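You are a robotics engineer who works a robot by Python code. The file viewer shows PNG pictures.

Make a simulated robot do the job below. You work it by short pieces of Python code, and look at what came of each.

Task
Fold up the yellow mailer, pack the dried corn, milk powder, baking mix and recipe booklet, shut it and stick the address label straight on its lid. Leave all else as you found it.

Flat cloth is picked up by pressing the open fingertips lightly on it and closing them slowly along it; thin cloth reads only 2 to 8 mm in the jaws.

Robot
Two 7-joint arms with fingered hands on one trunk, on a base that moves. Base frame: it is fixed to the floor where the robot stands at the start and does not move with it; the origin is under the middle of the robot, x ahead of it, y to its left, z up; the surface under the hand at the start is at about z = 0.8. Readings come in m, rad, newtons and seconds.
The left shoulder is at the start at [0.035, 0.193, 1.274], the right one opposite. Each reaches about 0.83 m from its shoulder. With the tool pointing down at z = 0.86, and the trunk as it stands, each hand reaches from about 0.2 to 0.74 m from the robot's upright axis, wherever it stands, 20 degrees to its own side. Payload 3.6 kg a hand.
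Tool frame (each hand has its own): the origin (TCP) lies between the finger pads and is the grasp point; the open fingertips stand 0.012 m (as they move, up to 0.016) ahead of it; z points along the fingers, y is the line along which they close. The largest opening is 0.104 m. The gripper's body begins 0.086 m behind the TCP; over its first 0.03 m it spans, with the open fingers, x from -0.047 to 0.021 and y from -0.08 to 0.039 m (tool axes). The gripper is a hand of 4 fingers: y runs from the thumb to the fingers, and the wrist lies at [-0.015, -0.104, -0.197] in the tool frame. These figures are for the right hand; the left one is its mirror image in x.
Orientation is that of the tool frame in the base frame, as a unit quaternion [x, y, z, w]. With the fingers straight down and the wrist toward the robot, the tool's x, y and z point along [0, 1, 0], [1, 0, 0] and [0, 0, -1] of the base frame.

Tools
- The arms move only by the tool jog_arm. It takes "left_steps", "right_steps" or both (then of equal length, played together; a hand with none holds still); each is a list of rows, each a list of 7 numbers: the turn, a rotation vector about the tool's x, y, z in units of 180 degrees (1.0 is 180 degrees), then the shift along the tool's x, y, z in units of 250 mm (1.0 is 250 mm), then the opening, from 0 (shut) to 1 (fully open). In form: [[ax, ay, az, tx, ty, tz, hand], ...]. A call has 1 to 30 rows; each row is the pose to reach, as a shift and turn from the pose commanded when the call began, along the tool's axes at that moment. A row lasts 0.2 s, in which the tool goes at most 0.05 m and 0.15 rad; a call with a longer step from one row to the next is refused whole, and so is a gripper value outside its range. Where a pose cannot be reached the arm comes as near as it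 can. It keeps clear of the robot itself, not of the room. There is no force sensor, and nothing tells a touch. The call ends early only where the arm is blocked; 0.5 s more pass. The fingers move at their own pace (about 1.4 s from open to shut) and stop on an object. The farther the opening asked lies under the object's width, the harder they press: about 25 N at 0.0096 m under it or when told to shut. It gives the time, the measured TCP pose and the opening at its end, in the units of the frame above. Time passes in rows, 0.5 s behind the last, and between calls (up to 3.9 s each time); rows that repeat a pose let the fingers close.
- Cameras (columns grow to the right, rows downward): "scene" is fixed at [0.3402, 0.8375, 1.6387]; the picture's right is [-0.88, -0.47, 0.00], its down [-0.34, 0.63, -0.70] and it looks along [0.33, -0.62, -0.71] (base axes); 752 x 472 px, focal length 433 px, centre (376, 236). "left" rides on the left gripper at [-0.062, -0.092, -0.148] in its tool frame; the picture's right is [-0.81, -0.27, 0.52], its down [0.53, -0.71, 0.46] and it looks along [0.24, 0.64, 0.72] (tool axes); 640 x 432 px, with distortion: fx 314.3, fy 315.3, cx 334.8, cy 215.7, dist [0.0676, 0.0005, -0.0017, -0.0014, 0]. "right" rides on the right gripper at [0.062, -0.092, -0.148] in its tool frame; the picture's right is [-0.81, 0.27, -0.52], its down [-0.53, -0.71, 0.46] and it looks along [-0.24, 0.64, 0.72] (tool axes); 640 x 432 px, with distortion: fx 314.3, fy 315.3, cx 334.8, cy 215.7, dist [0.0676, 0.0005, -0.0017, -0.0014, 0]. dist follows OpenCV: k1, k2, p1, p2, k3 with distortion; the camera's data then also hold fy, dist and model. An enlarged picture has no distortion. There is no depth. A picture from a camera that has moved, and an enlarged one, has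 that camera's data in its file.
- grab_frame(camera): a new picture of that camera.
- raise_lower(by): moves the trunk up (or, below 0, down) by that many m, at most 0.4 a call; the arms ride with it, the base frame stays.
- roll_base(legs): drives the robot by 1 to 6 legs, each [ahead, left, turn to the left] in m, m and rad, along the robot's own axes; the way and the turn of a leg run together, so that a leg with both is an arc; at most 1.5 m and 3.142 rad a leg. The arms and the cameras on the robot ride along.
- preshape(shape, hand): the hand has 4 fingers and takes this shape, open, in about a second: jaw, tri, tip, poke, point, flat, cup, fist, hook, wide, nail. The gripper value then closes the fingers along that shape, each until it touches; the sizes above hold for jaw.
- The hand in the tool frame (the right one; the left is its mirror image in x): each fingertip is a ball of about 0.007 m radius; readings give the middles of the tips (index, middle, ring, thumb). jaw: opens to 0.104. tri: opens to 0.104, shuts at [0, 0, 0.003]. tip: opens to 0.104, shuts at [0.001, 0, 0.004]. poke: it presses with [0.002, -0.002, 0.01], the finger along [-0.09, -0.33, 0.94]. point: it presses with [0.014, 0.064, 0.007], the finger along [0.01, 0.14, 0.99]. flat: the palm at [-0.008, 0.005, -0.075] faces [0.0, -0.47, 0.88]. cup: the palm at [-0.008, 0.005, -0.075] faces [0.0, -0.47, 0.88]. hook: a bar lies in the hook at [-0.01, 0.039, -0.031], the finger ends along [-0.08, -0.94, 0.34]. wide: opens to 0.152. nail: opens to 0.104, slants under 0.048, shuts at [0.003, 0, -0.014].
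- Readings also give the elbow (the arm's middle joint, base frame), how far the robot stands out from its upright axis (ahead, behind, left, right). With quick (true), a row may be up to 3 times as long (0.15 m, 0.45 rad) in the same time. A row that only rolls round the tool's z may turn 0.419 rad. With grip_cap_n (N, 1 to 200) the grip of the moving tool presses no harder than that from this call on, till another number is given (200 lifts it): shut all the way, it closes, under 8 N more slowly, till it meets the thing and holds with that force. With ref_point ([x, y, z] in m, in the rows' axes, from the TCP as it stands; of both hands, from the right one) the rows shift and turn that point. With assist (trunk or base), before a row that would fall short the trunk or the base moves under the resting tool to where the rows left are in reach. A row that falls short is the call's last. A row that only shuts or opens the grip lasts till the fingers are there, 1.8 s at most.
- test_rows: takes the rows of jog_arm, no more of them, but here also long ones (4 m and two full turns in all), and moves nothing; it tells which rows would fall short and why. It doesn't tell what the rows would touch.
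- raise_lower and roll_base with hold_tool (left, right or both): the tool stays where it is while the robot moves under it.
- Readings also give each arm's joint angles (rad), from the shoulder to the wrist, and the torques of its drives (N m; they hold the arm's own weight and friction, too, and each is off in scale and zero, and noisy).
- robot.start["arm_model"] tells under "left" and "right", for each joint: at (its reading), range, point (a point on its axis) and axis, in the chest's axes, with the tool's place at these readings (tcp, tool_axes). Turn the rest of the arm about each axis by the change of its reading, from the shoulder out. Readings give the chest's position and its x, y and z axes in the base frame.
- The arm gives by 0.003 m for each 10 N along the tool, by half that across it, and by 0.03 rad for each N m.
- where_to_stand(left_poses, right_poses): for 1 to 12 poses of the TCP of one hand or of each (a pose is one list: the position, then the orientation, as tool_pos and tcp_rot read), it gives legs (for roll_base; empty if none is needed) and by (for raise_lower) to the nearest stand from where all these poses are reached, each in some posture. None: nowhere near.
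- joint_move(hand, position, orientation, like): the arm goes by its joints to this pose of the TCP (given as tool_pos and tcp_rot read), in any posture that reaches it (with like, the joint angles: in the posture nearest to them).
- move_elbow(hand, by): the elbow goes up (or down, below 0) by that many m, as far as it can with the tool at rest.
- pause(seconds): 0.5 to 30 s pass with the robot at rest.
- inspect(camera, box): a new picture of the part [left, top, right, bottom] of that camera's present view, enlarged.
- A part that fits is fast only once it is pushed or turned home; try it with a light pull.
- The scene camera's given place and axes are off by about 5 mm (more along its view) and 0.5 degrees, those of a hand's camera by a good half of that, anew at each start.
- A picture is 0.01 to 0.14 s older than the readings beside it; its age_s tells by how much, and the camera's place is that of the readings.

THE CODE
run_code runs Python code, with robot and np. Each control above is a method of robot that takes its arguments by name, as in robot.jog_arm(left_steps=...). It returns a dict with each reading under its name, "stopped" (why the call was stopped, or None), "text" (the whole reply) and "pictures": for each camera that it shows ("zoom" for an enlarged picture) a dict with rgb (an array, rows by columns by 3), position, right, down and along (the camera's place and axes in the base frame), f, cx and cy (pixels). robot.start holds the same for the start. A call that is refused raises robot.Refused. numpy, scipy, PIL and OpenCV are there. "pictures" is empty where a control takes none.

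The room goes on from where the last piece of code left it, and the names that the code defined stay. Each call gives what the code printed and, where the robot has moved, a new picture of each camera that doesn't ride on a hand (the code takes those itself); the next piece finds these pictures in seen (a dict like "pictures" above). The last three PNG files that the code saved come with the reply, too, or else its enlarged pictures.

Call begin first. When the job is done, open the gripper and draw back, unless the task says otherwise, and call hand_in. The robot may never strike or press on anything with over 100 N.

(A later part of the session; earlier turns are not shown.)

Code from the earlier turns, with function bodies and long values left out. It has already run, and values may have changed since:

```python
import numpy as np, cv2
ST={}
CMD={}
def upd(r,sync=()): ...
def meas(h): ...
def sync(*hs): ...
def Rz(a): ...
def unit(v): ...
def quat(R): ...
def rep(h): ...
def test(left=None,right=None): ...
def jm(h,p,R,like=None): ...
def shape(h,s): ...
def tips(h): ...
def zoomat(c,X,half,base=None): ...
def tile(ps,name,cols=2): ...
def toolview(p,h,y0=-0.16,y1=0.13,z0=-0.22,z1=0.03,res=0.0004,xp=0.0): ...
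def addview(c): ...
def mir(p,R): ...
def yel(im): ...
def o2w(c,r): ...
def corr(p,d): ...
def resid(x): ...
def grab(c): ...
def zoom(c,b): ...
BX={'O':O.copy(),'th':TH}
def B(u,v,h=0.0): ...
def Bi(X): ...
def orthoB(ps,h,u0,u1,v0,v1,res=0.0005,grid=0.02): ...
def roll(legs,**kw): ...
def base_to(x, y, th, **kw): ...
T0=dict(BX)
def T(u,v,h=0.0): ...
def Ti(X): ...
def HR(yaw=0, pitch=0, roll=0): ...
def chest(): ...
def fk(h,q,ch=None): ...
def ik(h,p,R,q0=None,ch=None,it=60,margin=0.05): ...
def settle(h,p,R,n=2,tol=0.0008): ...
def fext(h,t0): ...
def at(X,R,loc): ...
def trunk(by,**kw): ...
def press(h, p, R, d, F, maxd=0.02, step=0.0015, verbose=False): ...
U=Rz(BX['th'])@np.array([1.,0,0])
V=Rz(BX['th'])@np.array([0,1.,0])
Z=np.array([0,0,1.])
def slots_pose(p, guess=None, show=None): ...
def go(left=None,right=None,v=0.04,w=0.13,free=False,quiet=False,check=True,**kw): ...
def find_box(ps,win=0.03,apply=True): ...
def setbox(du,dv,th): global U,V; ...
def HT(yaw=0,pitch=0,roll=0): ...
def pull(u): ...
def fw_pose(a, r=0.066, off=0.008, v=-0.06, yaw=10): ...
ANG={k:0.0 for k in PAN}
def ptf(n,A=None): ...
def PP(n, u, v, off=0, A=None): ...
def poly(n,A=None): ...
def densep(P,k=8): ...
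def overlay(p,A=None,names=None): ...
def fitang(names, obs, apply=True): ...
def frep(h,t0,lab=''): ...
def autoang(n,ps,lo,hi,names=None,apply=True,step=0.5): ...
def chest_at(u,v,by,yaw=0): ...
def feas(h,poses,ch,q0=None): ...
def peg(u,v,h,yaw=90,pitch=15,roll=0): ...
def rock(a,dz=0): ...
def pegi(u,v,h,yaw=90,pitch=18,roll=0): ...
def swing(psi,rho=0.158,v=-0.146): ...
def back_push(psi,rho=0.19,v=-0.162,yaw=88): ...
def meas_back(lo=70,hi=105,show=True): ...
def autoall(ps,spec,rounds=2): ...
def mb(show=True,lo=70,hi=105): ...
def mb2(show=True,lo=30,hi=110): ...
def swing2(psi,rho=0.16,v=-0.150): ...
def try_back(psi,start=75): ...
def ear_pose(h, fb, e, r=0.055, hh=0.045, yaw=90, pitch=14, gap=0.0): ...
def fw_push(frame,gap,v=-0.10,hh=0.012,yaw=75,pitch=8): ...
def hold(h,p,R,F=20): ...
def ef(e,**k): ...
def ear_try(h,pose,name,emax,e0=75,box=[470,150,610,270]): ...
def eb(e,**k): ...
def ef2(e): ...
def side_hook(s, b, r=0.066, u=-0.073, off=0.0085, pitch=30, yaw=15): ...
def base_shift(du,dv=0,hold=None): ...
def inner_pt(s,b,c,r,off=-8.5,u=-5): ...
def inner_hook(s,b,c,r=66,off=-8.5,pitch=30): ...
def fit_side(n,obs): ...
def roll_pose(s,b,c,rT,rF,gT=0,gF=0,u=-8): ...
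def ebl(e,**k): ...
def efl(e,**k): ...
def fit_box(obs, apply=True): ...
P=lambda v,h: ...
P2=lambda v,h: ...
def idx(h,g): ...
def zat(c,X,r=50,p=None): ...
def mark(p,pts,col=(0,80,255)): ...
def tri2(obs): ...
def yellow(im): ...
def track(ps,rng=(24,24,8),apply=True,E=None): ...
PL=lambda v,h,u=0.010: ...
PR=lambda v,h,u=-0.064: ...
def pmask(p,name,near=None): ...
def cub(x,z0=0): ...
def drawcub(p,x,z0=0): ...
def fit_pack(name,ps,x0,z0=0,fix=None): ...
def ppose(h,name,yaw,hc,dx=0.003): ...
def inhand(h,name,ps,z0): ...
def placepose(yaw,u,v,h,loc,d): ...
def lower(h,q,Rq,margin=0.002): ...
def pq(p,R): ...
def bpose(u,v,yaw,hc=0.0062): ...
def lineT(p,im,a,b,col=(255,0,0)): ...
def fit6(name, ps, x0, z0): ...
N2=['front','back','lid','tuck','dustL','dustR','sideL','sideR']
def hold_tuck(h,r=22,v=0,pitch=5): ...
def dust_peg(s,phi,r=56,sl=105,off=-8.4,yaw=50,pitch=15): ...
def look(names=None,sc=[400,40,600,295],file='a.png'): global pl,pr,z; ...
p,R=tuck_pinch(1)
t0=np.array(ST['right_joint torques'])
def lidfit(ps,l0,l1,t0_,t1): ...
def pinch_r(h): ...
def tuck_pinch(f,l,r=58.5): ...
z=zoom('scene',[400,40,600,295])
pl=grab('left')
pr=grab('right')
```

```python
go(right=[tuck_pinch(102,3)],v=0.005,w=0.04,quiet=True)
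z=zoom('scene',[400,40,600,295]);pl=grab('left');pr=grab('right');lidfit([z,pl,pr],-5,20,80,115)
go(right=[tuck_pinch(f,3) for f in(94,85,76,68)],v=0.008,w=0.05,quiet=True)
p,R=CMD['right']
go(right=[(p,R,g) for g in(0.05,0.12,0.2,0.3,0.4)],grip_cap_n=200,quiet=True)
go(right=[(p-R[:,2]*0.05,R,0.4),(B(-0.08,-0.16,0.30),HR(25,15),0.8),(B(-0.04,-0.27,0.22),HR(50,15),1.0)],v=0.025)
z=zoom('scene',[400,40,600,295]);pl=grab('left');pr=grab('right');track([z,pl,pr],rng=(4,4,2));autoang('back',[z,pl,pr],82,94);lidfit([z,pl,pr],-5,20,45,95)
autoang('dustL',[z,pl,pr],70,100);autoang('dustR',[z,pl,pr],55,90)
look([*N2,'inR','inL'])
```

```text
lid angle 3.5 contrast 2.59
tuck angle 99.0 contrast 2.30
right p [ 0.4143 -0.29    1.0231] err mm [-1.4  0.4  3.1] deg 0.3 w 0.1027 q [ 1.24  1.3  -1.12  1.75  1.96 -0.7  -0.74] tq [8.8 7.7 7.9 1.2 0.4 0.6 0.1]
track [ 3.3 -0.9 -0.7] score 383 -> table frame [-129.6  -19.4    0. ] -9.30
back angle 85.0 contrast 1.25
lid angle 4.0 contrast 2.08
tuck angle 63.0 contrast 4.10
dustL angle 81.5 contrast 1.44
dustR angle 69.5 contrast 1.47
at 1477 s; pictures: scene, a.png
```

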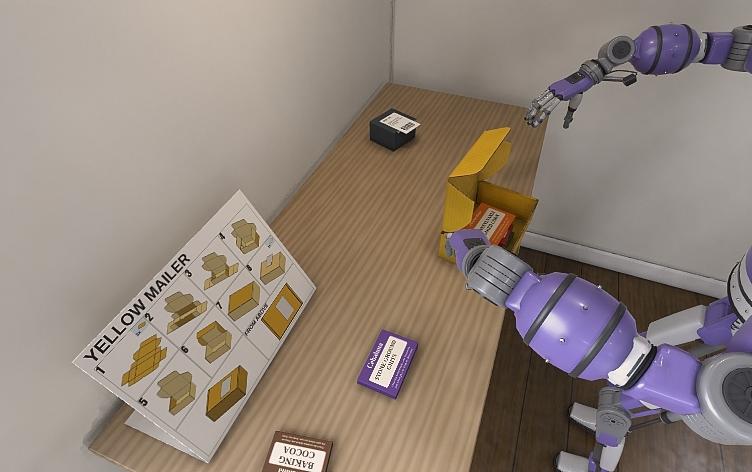

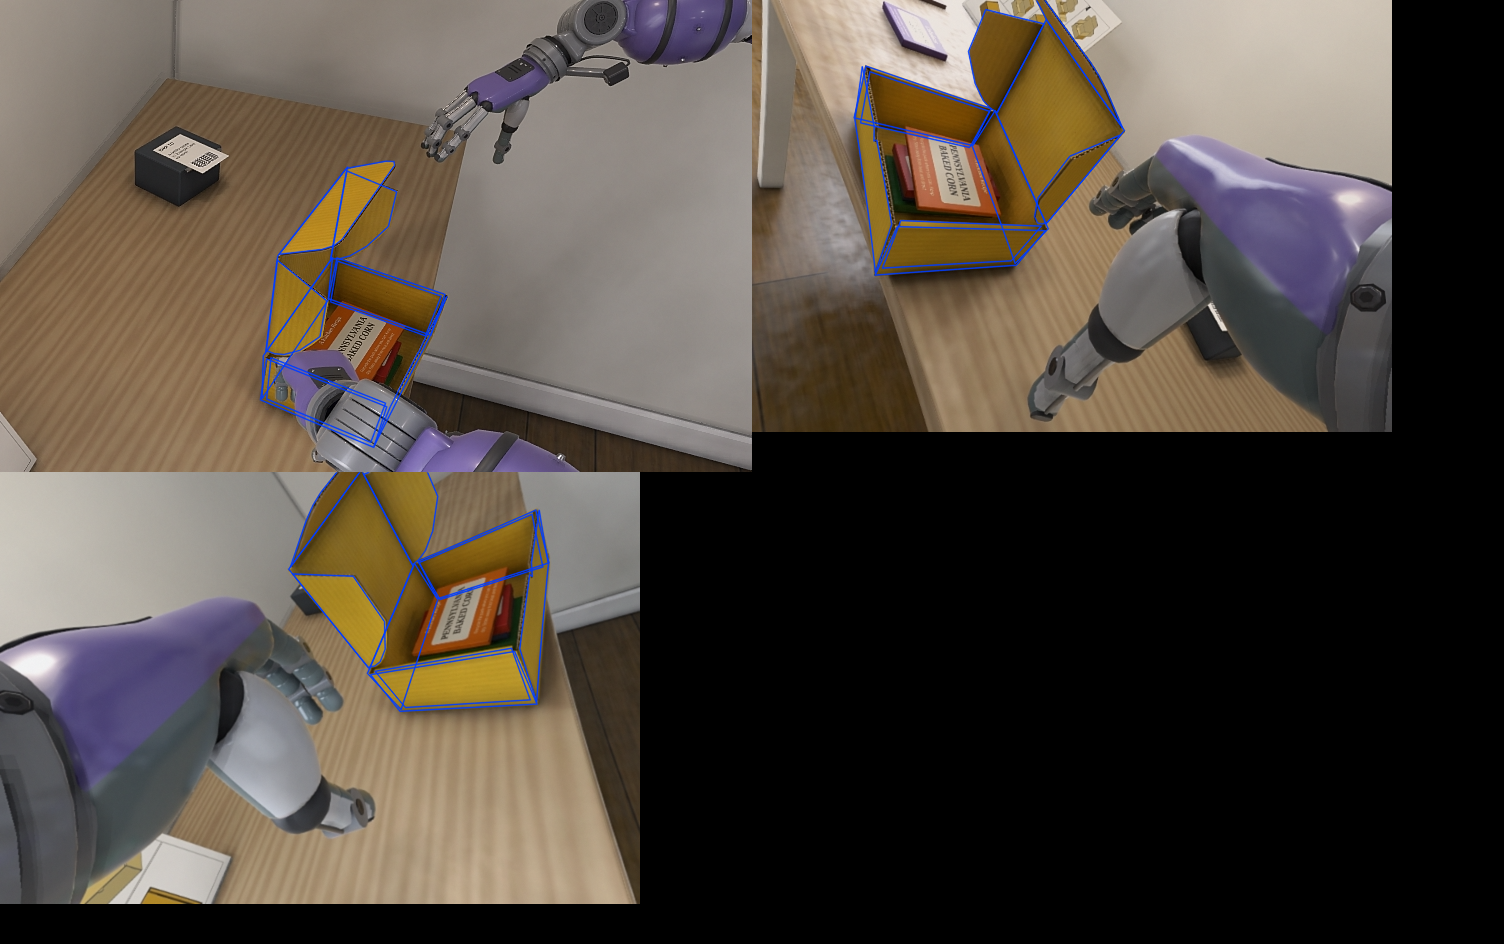

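```python
def thb(g): return np.array([0,-(0.0075+0.052*g),0.0025])
def thumb_on(l,f,r=22,gap=0,pitch=0,g=0.8,v=0):
    R=HR(0,pitch);return at(PP('tuck',323+r,v,-8.4-gap,{'lid':l,'tuck':f}),R,thb(g)),R,g
def peg2(l,phi,r=58,sl=100,off=-8.4):
    R=HR(50,15);return at(PP('dustR',163+sl,-(115+r),off,{'dustR':phi,'lid':l}),R,idx('right',1.0)),R,1.0
p,R,g=thumb_on(4,63,gap=6)
go(left=[(B(-0.02,0.22,0.33),HR(-30,5),0.8),(p+Z*0.05,R,0.8)],right=[peg2(4,60,off=-25),peg2(4,64,off=-12)],v=0.03)
go(left=[(p,R,g)],v=0.01);settle('left',p,R)
print((Bi(tips('left'))*1000).round(1).tolist(),(Bi(PP('tuck',345,0,-1.1))*1000).round(1))
go(right=[peg2(4,ph) for ph in(68,74,80,86,90)],v=0.004)
z=zoom('scene',[400,40,600,295]);pl=grab('left');pr=grab('right');track([z,pr],rng=(4,4,2));autoang('dustR',[z,pl,pr],65,100)
look()
```

```text
left p [ 0.5931 -0.0284  1.1168] err mm [-1.8 -0.1 -1. ] deg 0.1 w 0.0822 q [ 1.66  0.09 -1.    1.04  0.65 -1.45  0.74] tq [16.6 -0.5  6.3  3.4 -0.2  0.5 -0. ]
right p [ 0.4684 -0.2219  0.973 ] err mm [-1.   0.5  1.8] deg 0.3 w 0.1022 q [ 1.26  1.03 -1.19  1.6   1.73 -0.62 -0.59] tq [12.2  6.1  7.3  1.7  0.4  0.8  0. ]
left p [ 0.594  -0.0277  1.0677] err mm [-0.9  0.6 -0.1] deg 0.3 w 0.0822 q [ 1.57  0.1  -1.02  1.05  0.6  -1.38  0.76] tq [16.2 -0.6  6.3  3.1 -0.2  0.4  0.1]
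[[176.2, -5.3, 263.1], [177.7, 11.6, 263.7], [177.3, 28.2, 267.2], [78.2, 0.3, 264.9]] [ 72.5   0.  253.6]
right p [ 0.4583 -0.1938  0.9721] err mm [-1.2  0.4  0.7] deg 0.3 w 0.1023 q [ 1.27  1.02 -1.22  1.69  1.59 -0.59 -0.42] tq [12.5  4.6  7.2  2.5  0.4  0.8  0.1]
track [-2.6  0.8 -0. ] score 360 -> table frame [-132.   -18.2    0. ] -9.33
dustR angle 91.0 contrast 2.08
at 1486 s; pictures: scene, a.png
```

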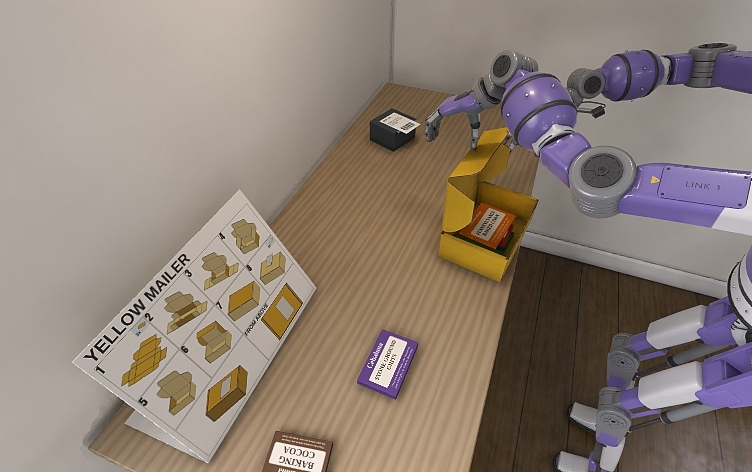

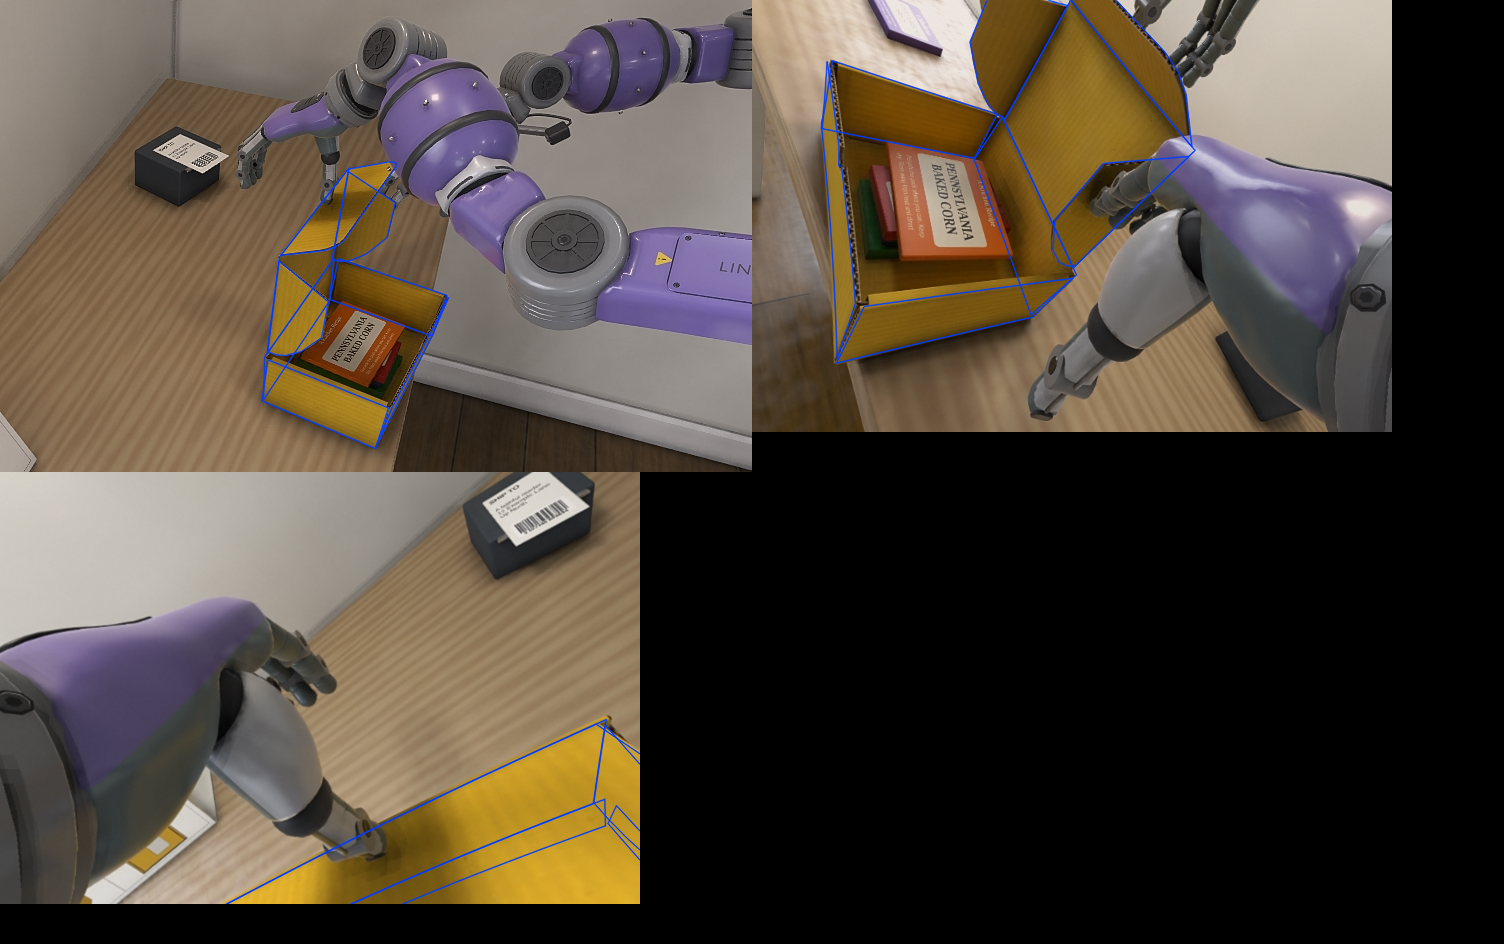

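```python
go(left=[thumb_on(4,63.5)],v=0.003,quiet=True);t0L=np.array(ST['left_joint torques'])
S=[(10,67),(16,70),(22,73),(28,76)]
go(left=[thumb_on(l,f) for l,f in S],right=[peg2(l,91) for l,f in S],v=0.006);print(fext('left',t0L).round(1))
z=zoom('scene',[420,120,560,300]);pl=grab('left');pr=grab('right');track([z,pr],rng=(4,4,2))
autoang('back',[z,pr],82,94);lidfit([z,pl,pr],10,40,55,95);autoang('dustR',[z,pr],70,105);autoang('dustL',[z,pr],70,100);print(pinch_r('left'))
tile([overlay(z,{},N2),overlay(pr,{},N2),zat('right',B(0.06,-0.118,0.09),55,p=pr)['rgb'],zoom('scene',[432,210,482,250])['rgb']],'a.png')
```

```text
left p [ 0.5163 -0.0242  1.0389] err mm [-0.4 -0.1  2. ] deg 0.7 w 0.0797 q [ 1.43  0.26 -1.08  1.5   0.56 -1.54  0.97] tq [13.2 -1.1  6.6  2.3 -0.1  0.3  0.1]
right p [ 0.4182 -0.1899  0.941 ] err mm [-2.4  0.7  1.3] deg 0.4 w 0.101 q [ 1.21  1.09 -1.3   1.81  1.49 -0.47 -0.34] tq [11.1  5.5  7.1  2.2  0.3  0.9  0. ]
[-2.   0.4  2.6]
track [ 0.2 -0.7 -0.1] score 339 -> table frame [-132.   -18.9    0. ] -9.39
back angle 91.0 contrast 1.60
lid angle 21.5 contrast 2.53
tuck angle 76.0 contrast 1.94
dustR angle 85.0 contrast 1.48
dustL angle 82.0 contrast 1.36
-32.46573929225926
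at 1490 s; pictures: scene, a.png
```

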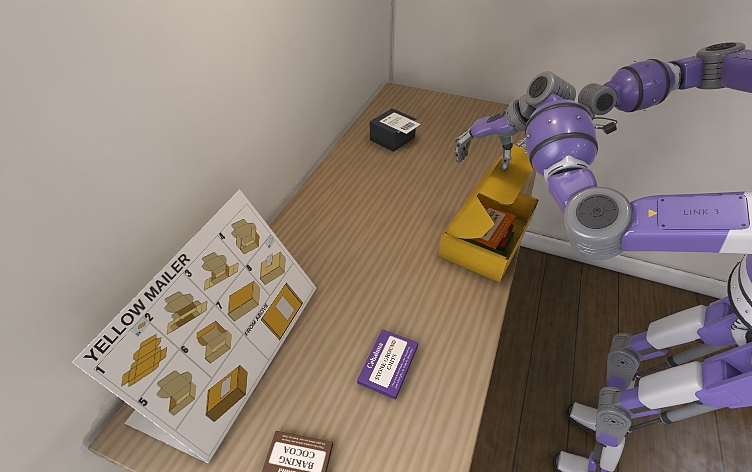

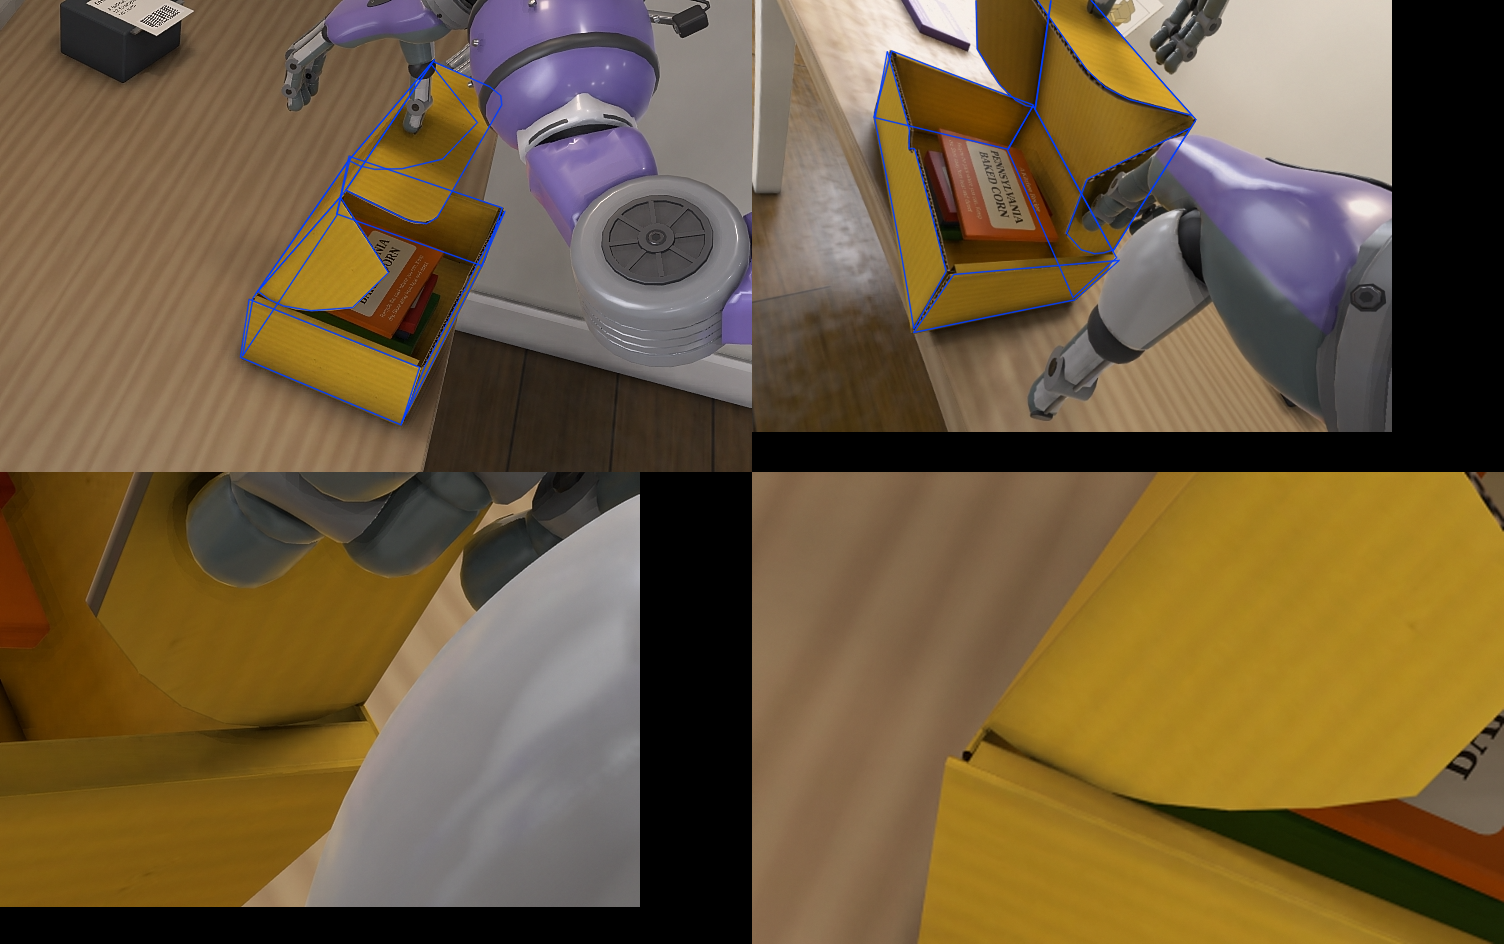

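```python
print((Bi(tips('left')[3])*1000).round(1),(Bi(thumb_on(21.5,76)[0]+thumb_on(21.5,76)[1]@thb(0.8))*1000).round(1))
go(right=[peg2(22,99)],v=0.003,quiet=True)
a=zat('right',B(0.06,-0.118,0.09),55)
S=[(26,79),(31,80),(36,81)]
go(left=[thumb_on(l,f) for l,f in S],right=[peg2(l,98) for l,f in S],v=0.005);print(fext('left',t0L).round(1))
z=zoom('scene',[420,120,560,300]);pl=grab('left');pr=grab('right');track([z,pr],rng=(4,4,2))
autoang('back',[z,pr],82,95);lidfit([z,pl,pr],15,45,55,105);autoang('dustR',[z,pr],70,105);autoang('dustL',[z,pr],70,100)
tile([overlay(z,{},N2),a['rgb'],zat('right',B(0.05,-0.118,0.09),55,p=pr)['rgb'],zoom('scene',[432,210,482,250])['rgb']],'a.png')
```

```text
[  1.5   0.8 237.6] [ -4.2  -0.  235.5]
left p [ 0.4746 -0.0242  1.0105] err mm [ 0.3 -1.2  0.5] deg 0.5 w 0.0834 q [ 1.34  0.31 -1.11  1.68  0.51 -1.6   1.06] tq [12.5 -1.2  7.2  2.5 -0.3  0.1  0. ]
right p [ 0.3957 -0.1833  0.9169] err mm [-2.3 -0.1  1.6] deg 0.5 w 0.1004 q [ 1.14  1.11 -1.32  1.86  1.36 -0.4  -0.25] tq [9.6 6.4 6.8 2.7 0.2 1.  0.1]
[-1.4 -0.5  1.3]
track [ 0.1 -0.1 -0.2] score 299 -> table frame [-131.9  -19.1    0. ] -9.54
back angle 91.0 contrast 1.74
lid angle 38.0 contrast 2.24
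tuck angle 72.0 contrast 4.95
dustR angle 94.0 contrast 1.30
dustL angle 88.0 contrast 1.58
at 1495 s; pictures: scene, a.png
```

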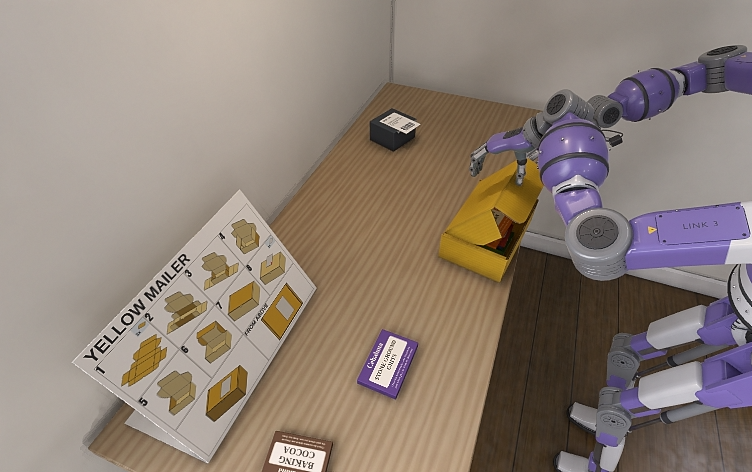

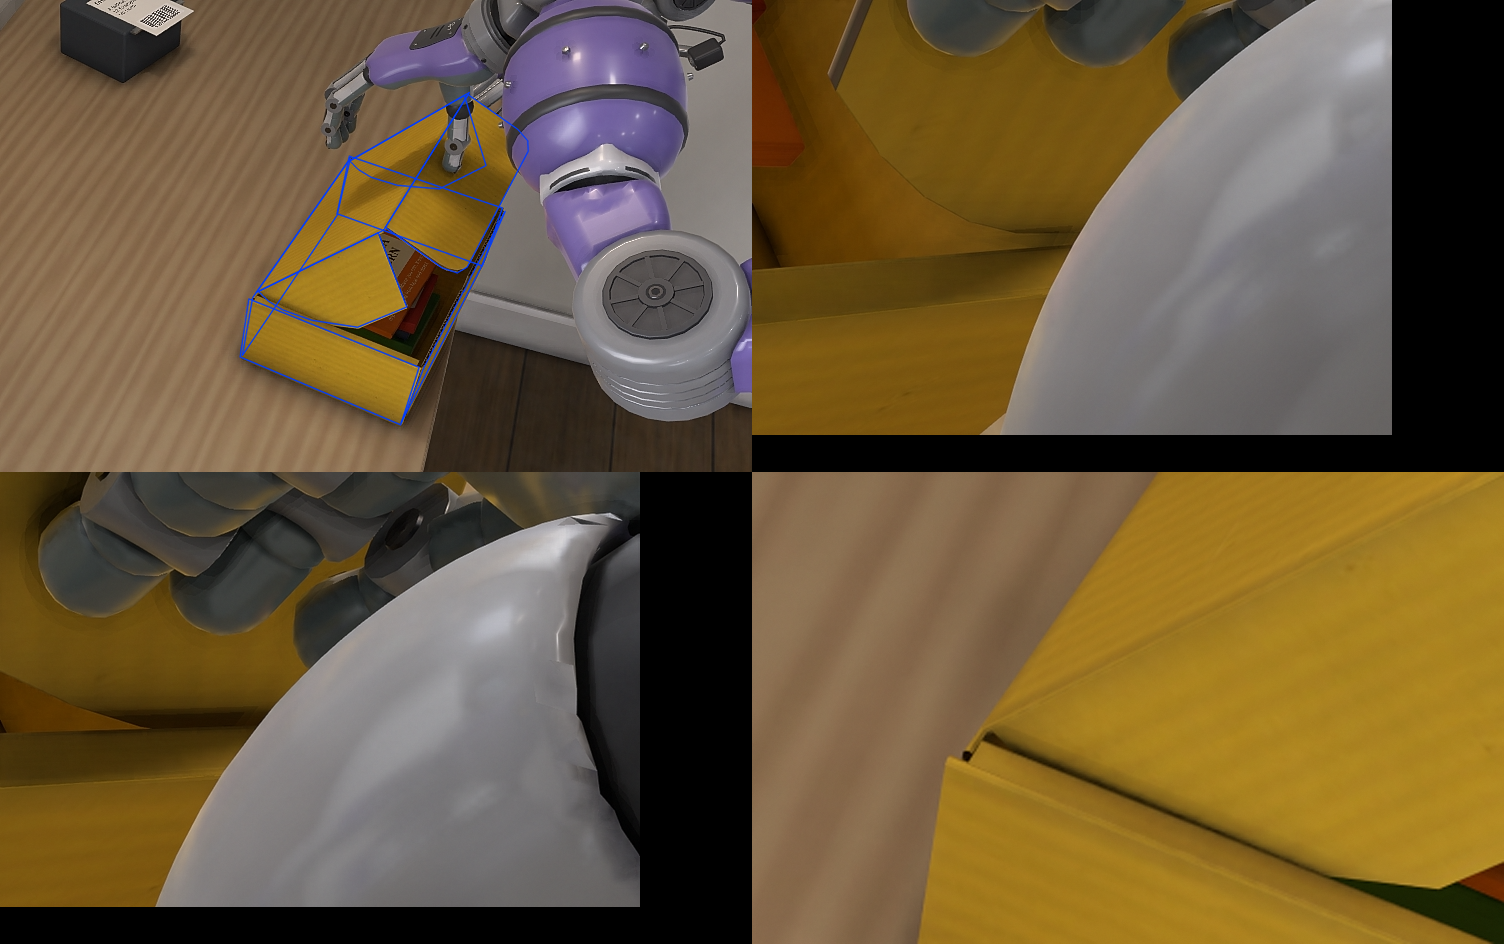

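```python
def on_tuck(X):
    a=PP('tuck',323,0,0);b=PP('tuck',423,0,0);n=PP('tuck',323,0,-100)
    return np.round([(X-a)@unit(b-a)*1000,(X-a)@unit(n-a)*1000],1)
print(on_tuck(tips('left')[3]))
S=[(42,77),(47,77)]
go(left=[thumb_on(l,f) for l,f in S],right=[peg2(l,96,r=52,sl=108) for l,f in S],v=0.005);print(fext('left',t0L).round(1))
go(right=[peg2(47,90,r=52,sl=108),peg2(47,80,r=52,sl=108),peg2(47,70,r=52,sl=108,off=-25)],v=0.006)
z=zoom('scene',[420,120,560,300]);pl=grab('left');pr=grab('right');track([z,pr],rng=(4,4,2))
autoang('back',[z,pr],82,95);lidfit([z,pl,pr],35,60,55,105);autoang('dustR',[z,pr],70,105);autoang('dustL',[z,pr],70,100);print(on_tuck(tips('left')[3]))
tile([overlay(z,{},N2),overlay(pr,{},N2),overlay(pl,{},N2),zat('right',B(0.03,-0.118,0.09),70,p=pr)['rgb']],'a.png')
```

```text
[18.1  8. ]
left p [ 0.4528 -0.022   0.9862] err mm [ 0.4  0.1 -0.2] deg 0.5 w 0.084 q [ 1.27  0.33 -1.13  1.75  0.46 -1.6   1.11] tq [11.8 -0.1  6.7  2.6 -0.3  0.1  0. ]
right p [ 0.3869 -0.1858  0.9053] err mm [-2.2 -0.4  1.4] deg 0.3 w 0.1028 q [ 1.11  1.12 -1.32  1.87  1.32 -0.36 -0.22] tq [9.9 5.7 7.2 3.  0.2 1.  0.1]
[-1.5 -0.5  1.7]
right p [ 0.3948 -0.224   0.9144] err mm [-0.7  0.1  1.4] deg 0.2 w 0.1017 q [ 1.11  1.18 -1.29  1.81  1.65 -0.39 -0.54] tq [9.3 7.7 7.  1.9 0.3 0.8 0.1]
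track [0.6 0.1 0.1] score 272 -> table frame [-131.3  -19.     0. ] -9.47
back angle 91.0 contrast 1.52
lid angle 49.0 contrast 3.17
tuck angle 70.0 contrast 2.77
dustR angle 88.0 contrast 1.50
dustL angle 88.0 contrast 1.29
[18.8  8.5]
at 1499 s; pictures: scene, a.png
```

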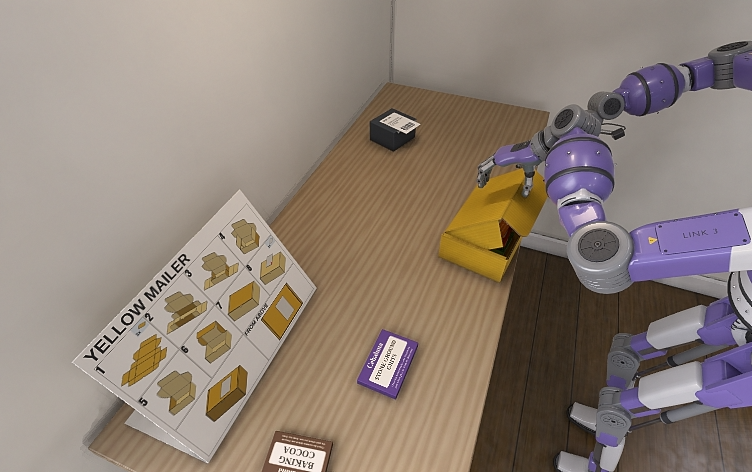

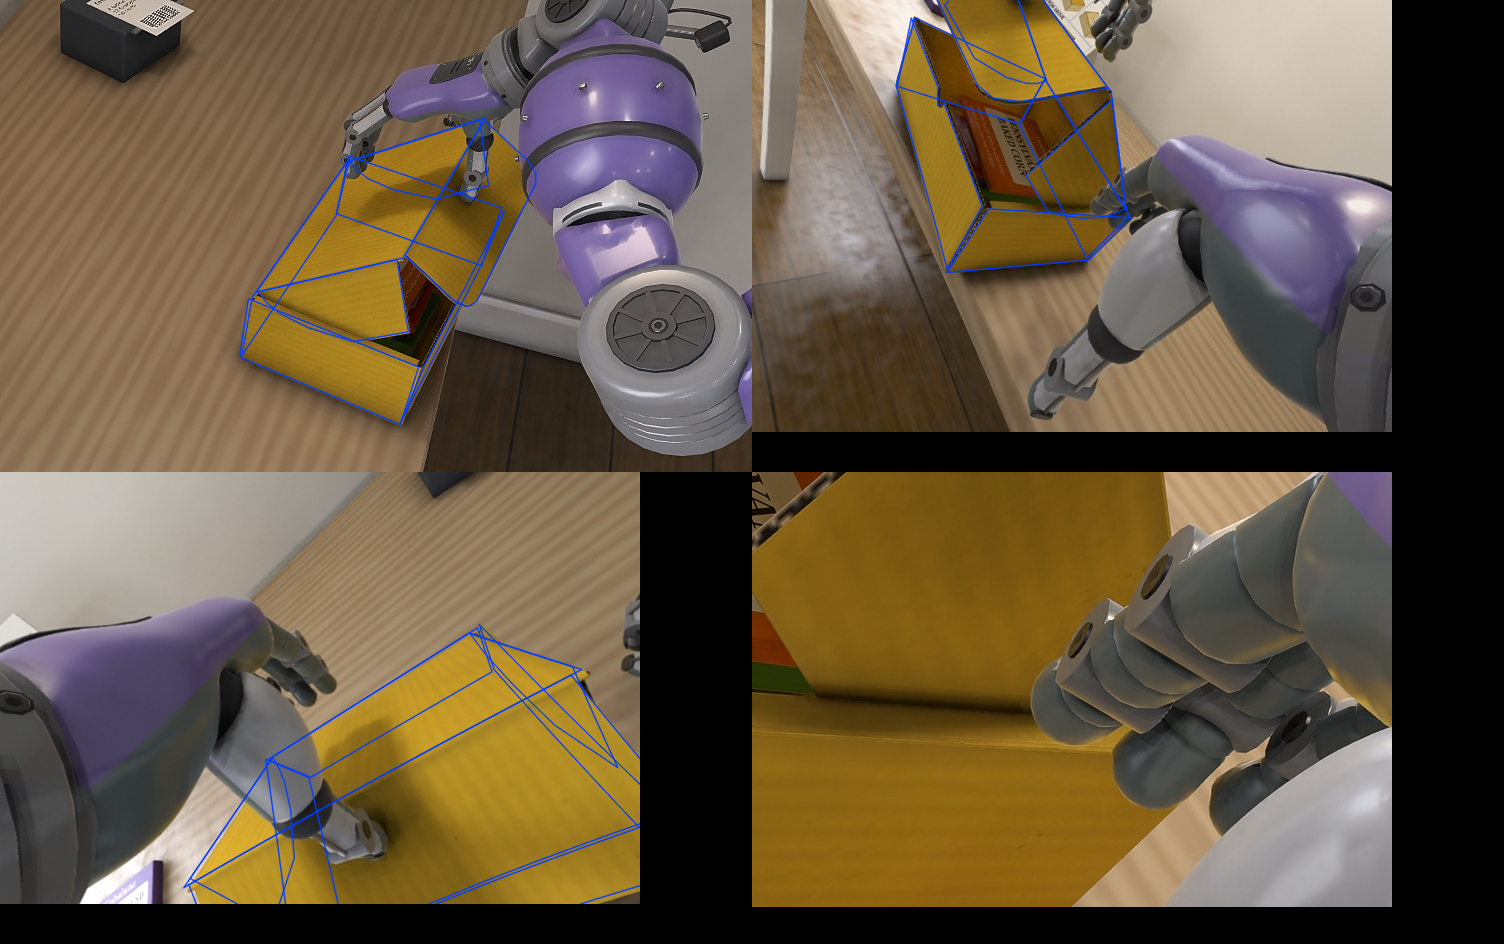

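```python
def fold_pose(l,f,rT=52,sF=35,gT=0,gF=0,yaw=0,v=0):
    A={'lid':l,'tuck':f};Tb=PP('tuck',323+rT,v,-8.4-gT,A);Fi=PP('lid',323-sF,v,-8.4-gF,A)
    Fi=Fi+V*np.tan(np.radians(yaw))*((Fi-Tb)@U);d=Bi(Fi)-Bi(Tb)
    R=HR(yaw,np.degrees(np.arctan2(d[2],np.hypot(d[0],d[1]))))
    return at((Tb+Fi)/2,R,[0,0,0.003]),R,(np.linalg.norm(d)-0.0145)/0.104
RB=HR(87,5,10);pB=at(B(0.093,0.055,0.035),RB,idx('right',1.0))
for w_ in[(49,66),(52,90),(58,104),(66,104),(70,100)]:
    p,R,g=fold_pose(*w_);print(w_,(Bi(p)*1000).round(),round(g,2),np.degrees(np.arcsin(R[2,1])).round(),'tip',(Bi(PP('tuck',398,0,-1.1,{'lid':w_[0],'tuck':w_[1]}))*1000).round())
for (u,v,yw,by) in[(-0.53,0,0,-0.09),(-0.50,-0.05,20,-0.09),(-0.50,-0.06,28,-0.07),(-0.48,-0.08,30,-0.05)]:
    t=Ti(B(u,v,0));ch=chest_at(t[0],t[1],by,yw+BX['th']-T0['th'])
    qr,er,_=ik('right',pB,RB,None,ch,it=200);o=[]
    for w_ in[(49,66),(58,104),(70,100)]:
        p,R,g=fold_pose(*w_);ql,el,pts=ik('left',p,R,None,ch,it=200);o.append((int(el*1000),ql.round(1).tolist()))
    print((u,v,yw,by),int(er*1000),qr.round(2),o)
```

```text
(49, 66) [-52.  -0. 173.] 0.66 -1.0 tip [-110.    0.  154.]
(52, 90) [-51.   0. 156.] 0.58 17.0 tip [-94.  -0. 120.]
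(58, 104) [-53.  -0. 138.] 0.52 32.0 tip [-80.   0.  94.]
(66, 104) [-60.  -0. 119.] 0.52 40.0 tip [-80.   0.  71.]
(70, 100) [-64.  -0. 110.] 0.53 42.0 tip [-84.  -0.  61.]
(-0.53, 0, 0, -0.09) 17 [ 1.78 -0.09 -1.19  0.08  1.92 -1.38 -1.51] [(0, [1.5, 0.3, -1.1, 2.1, 0.6, -2.0, 1.2]), (0, [1.3, 0.4, -1.4, 2.3, -0.3, -1.8, 1.3]), (0, [1.2, 0.5, -1.5, 2.2, -0.6, -1.7, 1.4])]
(-0.5, -0.05, 20, -0.09) 0 [ 1.54  0.7  -1.17  1.13  1.89 -1.1  -0.95] [(0, [1.5, 0.1, -1.1, 2.0, 0.6, -1.9, 1.0]), (0, [1.3, 0.3, -1.4, 2.2, -0.3, -1.6, 1.2]), (0, [1.2, 0.3, -1.6, 2.2, -0.6, -1.5, 1.3])]
(-0.5, -0.06, 28, -0.07) 0 [ 1.42  0.87 -1.17  1.21  1.96 -1.01 -0.96] [(0, [1.5, -0.0, -1.2, 1.9, 0.5, -1.8, 1.0]), (0, [1.3, 0.2, -1.5, 2.1, -0.3, -1.4, 1.2]), (0, [1.1, 0.3, -1.6, 2.1, -0.6, -1.3, 1.3])]
(-0.48, -0.08, 30, -0.05) 0 [ 1.34  0.88 -1.2   1.24  1.95 -0.92 -0.94] [(0, [1.4, 0.1, -1.2, 1.9, 0.5, -1.7, 1.0]), (0, [1.2, 0.3, -1.5, 2.1, -0.3, -1.3, 1.2]), (0, [1.0, 0.3, -1.6, 2.1, -0.7, -1.2, 1.3])]
at 1499 s; pictures: none, as the robot has not moved
```

```python
go(right=[(B(0.03,-0.25,0.14),HR(65,10),1.0)],v=0.025)
pL0,RL0=CMD['left']
x0,y0,t0_=ST['robot x, y, heading'];tg=B(-0.505,-0.055,0);d=Rz(-np.degrees(t0_))@np.array([tg[0]-x0,tg[1]-y0,0])
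r=upd(robot.roll_base(legs=[[float(d[0]),float(d[1]),0],[0,0,float(np.radians(BX['th']+27)-t0_)]],hold_tool='both'),[]);print(r['stopped'],Bi(np.r_[ST['robot x, y, heading'][:2],0.8]),np.degrees(ST['robot x, y, heading'][2])-BX['th'],(meas('left')[0]-pL0).round(4))
r=upd(robot.raise_lower(by=-0.06,hold_tool='both'),[]);print(r['stopped'],(meas('left')[0]-pL0).round(4))
sync('left','right');rep('left');rep('right')
z=zoom('scene',[420,120,560,300]);pl=grab('left');pr=grab('right');track([z,pr],rng=(4,4,2))
lidfit([z,pl,pr],35,60,55,105);print(on_tuck(tips('left')[3]))
tile([overlay(z,{},N2),overlay(pr,{},N2),overlay(pl,{},N2)],'a.png')
```

```text
right p [ 0.4832 -0.2734  0.9407] err mm [-0.7  0.3  0.7] deg 0.3 w 0.1017 q [ 1.3   0.88 -1.15  1.16  2.03 -0.98 -1.19] tq [14.2  6.3  6.4  1.9  0.6  0.4  0. ]
None [-0.5    -0.0524  0.    ] 27.520485760441254 [ 0.0017  0.0014 -0.0003]
None [0.0012 0.0027 0.0007]
left p [ 0.4536 -0.0194  0.9871] err mm [0. 0. 0.] deg 0.0 w 0.0836 q [ 1.53 -0.06 -1.16  1.69  0.54 -1.66  0.91] tq [11.4 -3.3  7.   2.5 -0.3  0.5 -0. ]
right p [ 0.4846 -0.2708  0.9408] err mm [0. 0. 0.] deg 0.0 w 0.1017 q [ 1.    1.86 -1.09  1.88  2.68 -0.52 -1.39] tq [ 4.1 12.6  6.2 -0.8  0.5  0.2  0.1]
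track [-2.7  0.6  0.2] score 249 -> table frame [-133.8  -18.     0. ] -9.29
lid angle 49.0 contrast 2.22
tuck angle 71.0 contrast 4.41
[15.   7.9]
at 1508 s; pictures: scene, a.png
```

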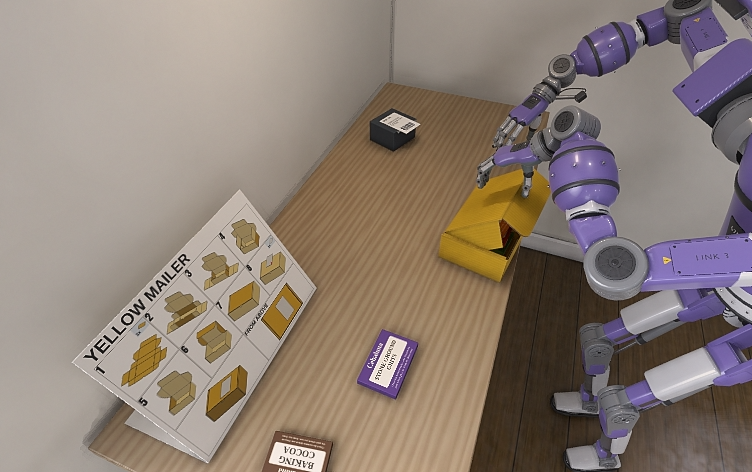

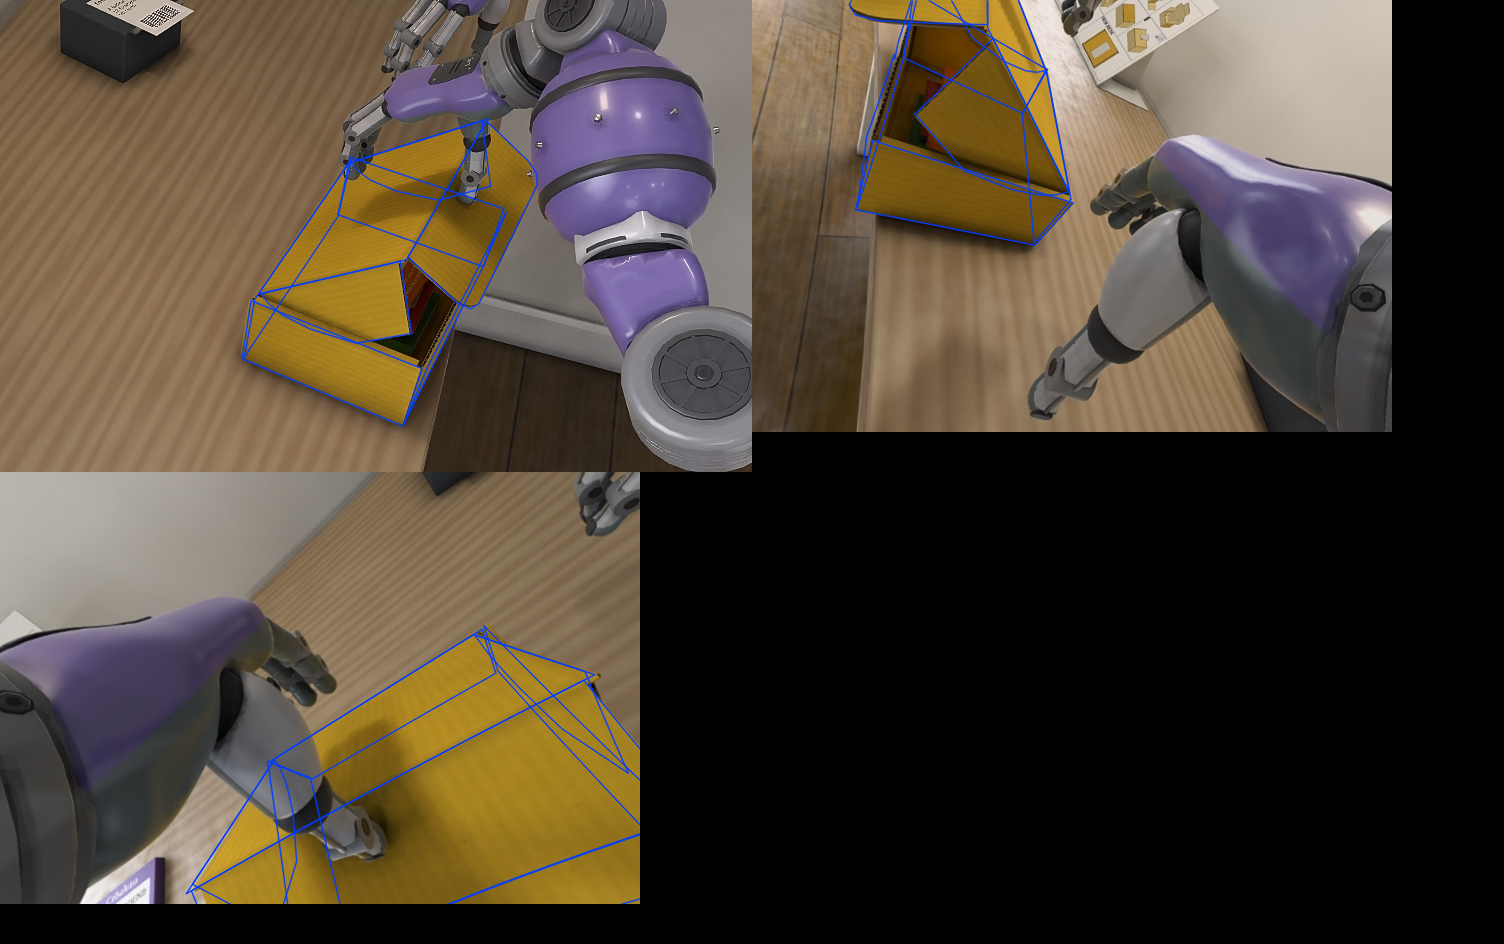

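```python
go(left=[fold_pose(49,71,17,45,gF=30),fold_pose(49,70,35,38,gF=10),fold_pose(49,69,52,35)],v=0.005,w=0.05,grip_cap_n=200)
RB=HR(87,5,10);PB=lambda u,h,v=0.055:at(B(u,v,h),RB,idx('right',1.0))
go(right=[(B(0.12,-0.20,0.11),HR(80,8,5),1.0),(PB(0.125,0.09),RB,1.0),(PB(0.115,0.035),RB,1.0)],v=0.02)
go(right=[(PB(0.096,0.035),RB,1.0)],v=0.005)
print((Bi(tips('right'))*1000).round(1).tolist())
z=zoom('scene',[420,120,560,300]);pl=grab('left');pr=grab('right');track([z],rng=(4,4,2))
lidfit([z,pl],35,60,55,105);print(on_tuck(tips('left')[3]))
tile([overlay(z,{},N2),overlay(pr,{},N2),overlay(pl,{},N2)],'a.png')
```

```text
left p [ 0.4112 -0.0195  0.97  ] err mm [-0.5  0.2 -1.5] deg 0.3 w 0.0706 q [ 1.49  0.02 -1.25  1.89  0.52 -1.69  1.04] tq [10.7 -3.8  7.2  3.1  0.2  0.1 -0. ]
right p [ 0.5818 -0.0319  0.8322] err mm [ 0.8 -0.7 -0.1] deg 0.3 w 0.1017 q [ 1.36  0.73 -0.97  0.96  1.84 -1.16 -1.08] tq [15.1  5.5  5.1  2.3  0.6  0.2  0. ]
right p [ 0.561  -0.0302  0.8305] err mm [-1.   0.2 -1.8] deg 0.2 w 0.1018 q [ 1.31  0.78 -0.97  1.11  1.83 -1.11 -1.  ] tq [13.   6.6  5.4  3.   0.8  0.1  0.1]
[[95.7, 54.0, 32.8], [111.0, 54.6, 29.4], [127.6, 53.7, 30.3], [94.6, -64.6, 24.7]]
track [ 6.7 -3.5  0. ] score 128 -> table frame [-127.7  -22.5    0. ] -9.25
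lid angle 52.0 contrast 1.71
tuck angle 61.0 contrast 3.57
[52.7 10.5]
at 1516 s; pictures: scene, a.png
```

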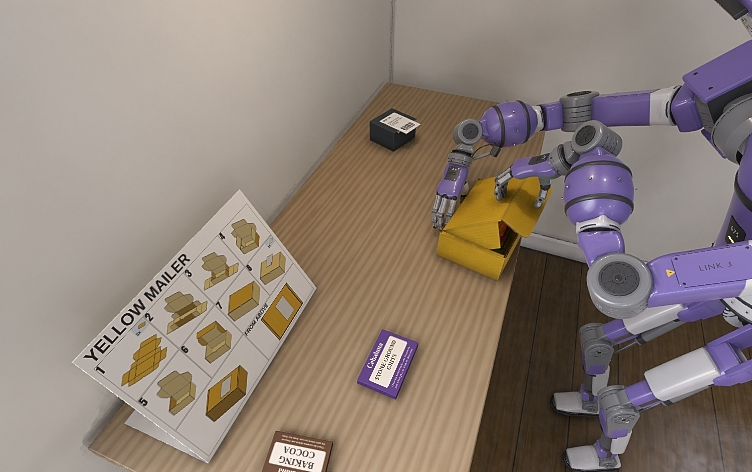

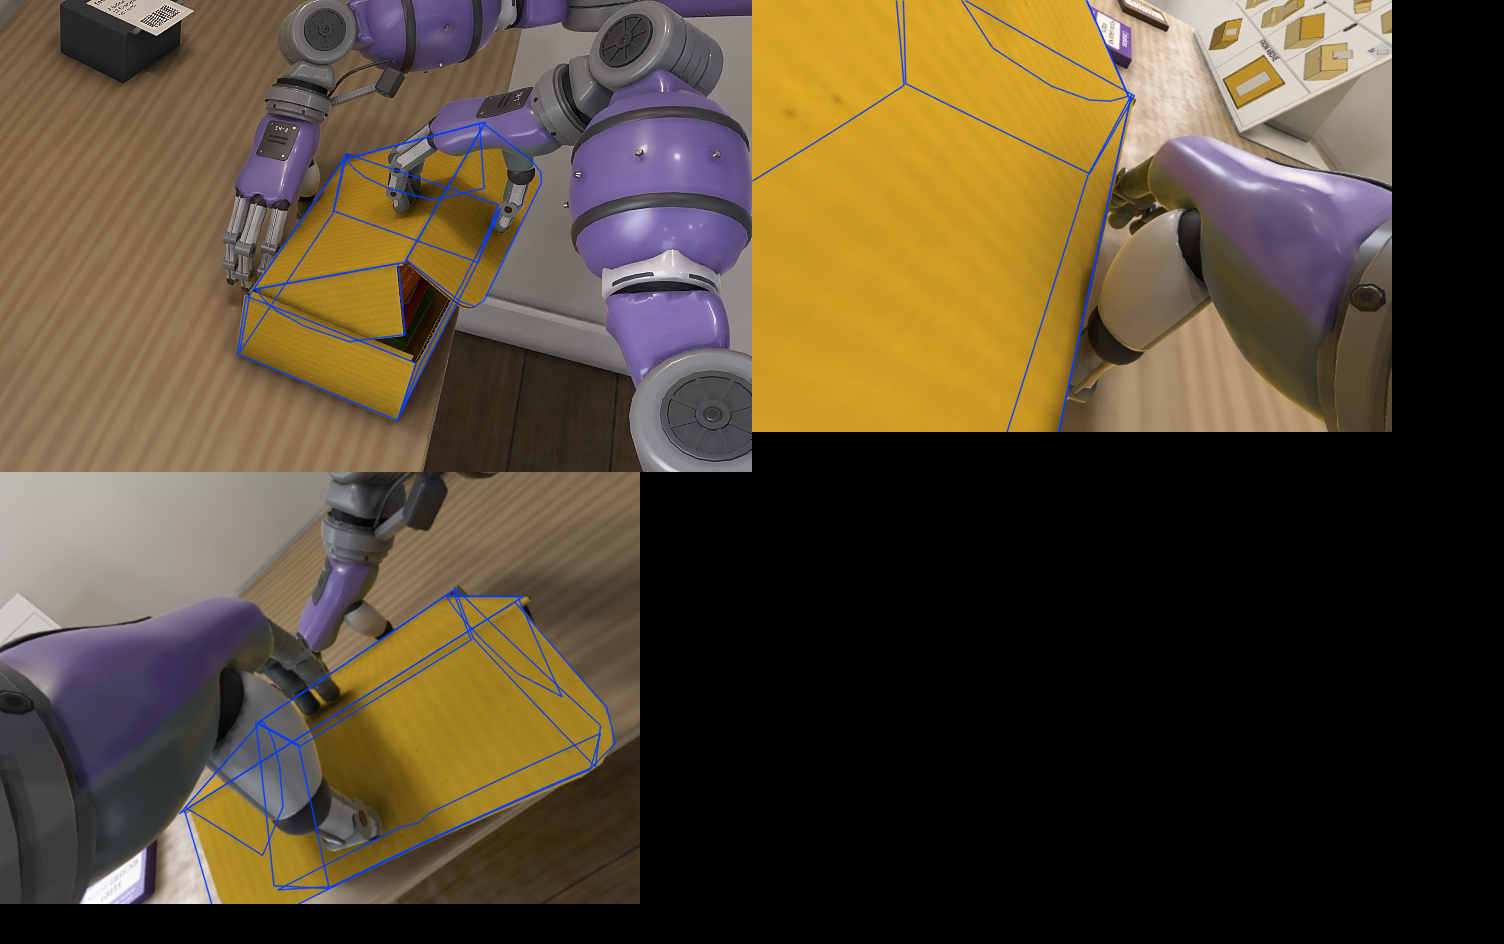

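```python
t0L=np.array(ST['left_joint torques'])
go(left=[fold_pose(*w_) for w_ in[(52,70),(52,80),(53,90),(54,98),(56,105)]],v=0.005,w=0.05);print(fext('left',t0L).round(1))
z=zoom('scene',[420,140,560,300]);pl=grab('left');pr=grab('right');track([z,pl],rng=(4,4,2))
autoang('front',[z,pl],82,95);lidfit([z,pl],45,65,85,115);print(on_tuck(tips('left')[3]),(Bi(PP('tuck',398,0,-1.1))*1000).round(1),(Bi(PP('front',-162.5,0,1.1))*1000).round(1))
tile([overlay(z,{},N2),zoom('scene',[485,215,545,275])['rgb'],overlay(pl,{},N2),pl['rgb']],'a.png')
```

```text
left p [ 0.417  -0.0238  0.9426] err mm [-1.8 -0.3 -0.3] deg 0.2 w 0.0541 q [ 1.35  0.17 -1.55  2.06 -0.19 -1.44  1.29] tq [ 9.5 -2.6  7.9  2.6 -0.7  0.3  0.1]
[-1.8 -0.3 -0.5]
track [ 1.   0.3 -0.4] score 187 -> table frame [-126.7  -22.4    0. ] -9.63
front angle 87.0 contrast 1.33
lid angle 60.0 contrast 2.36
tuck angle 97.5 contrast 1.83
[44.   6.8] [-88.4   0.   90.8] [-85.1   0.   81.5]
at 1523 s; pictures: scene, a.png
```

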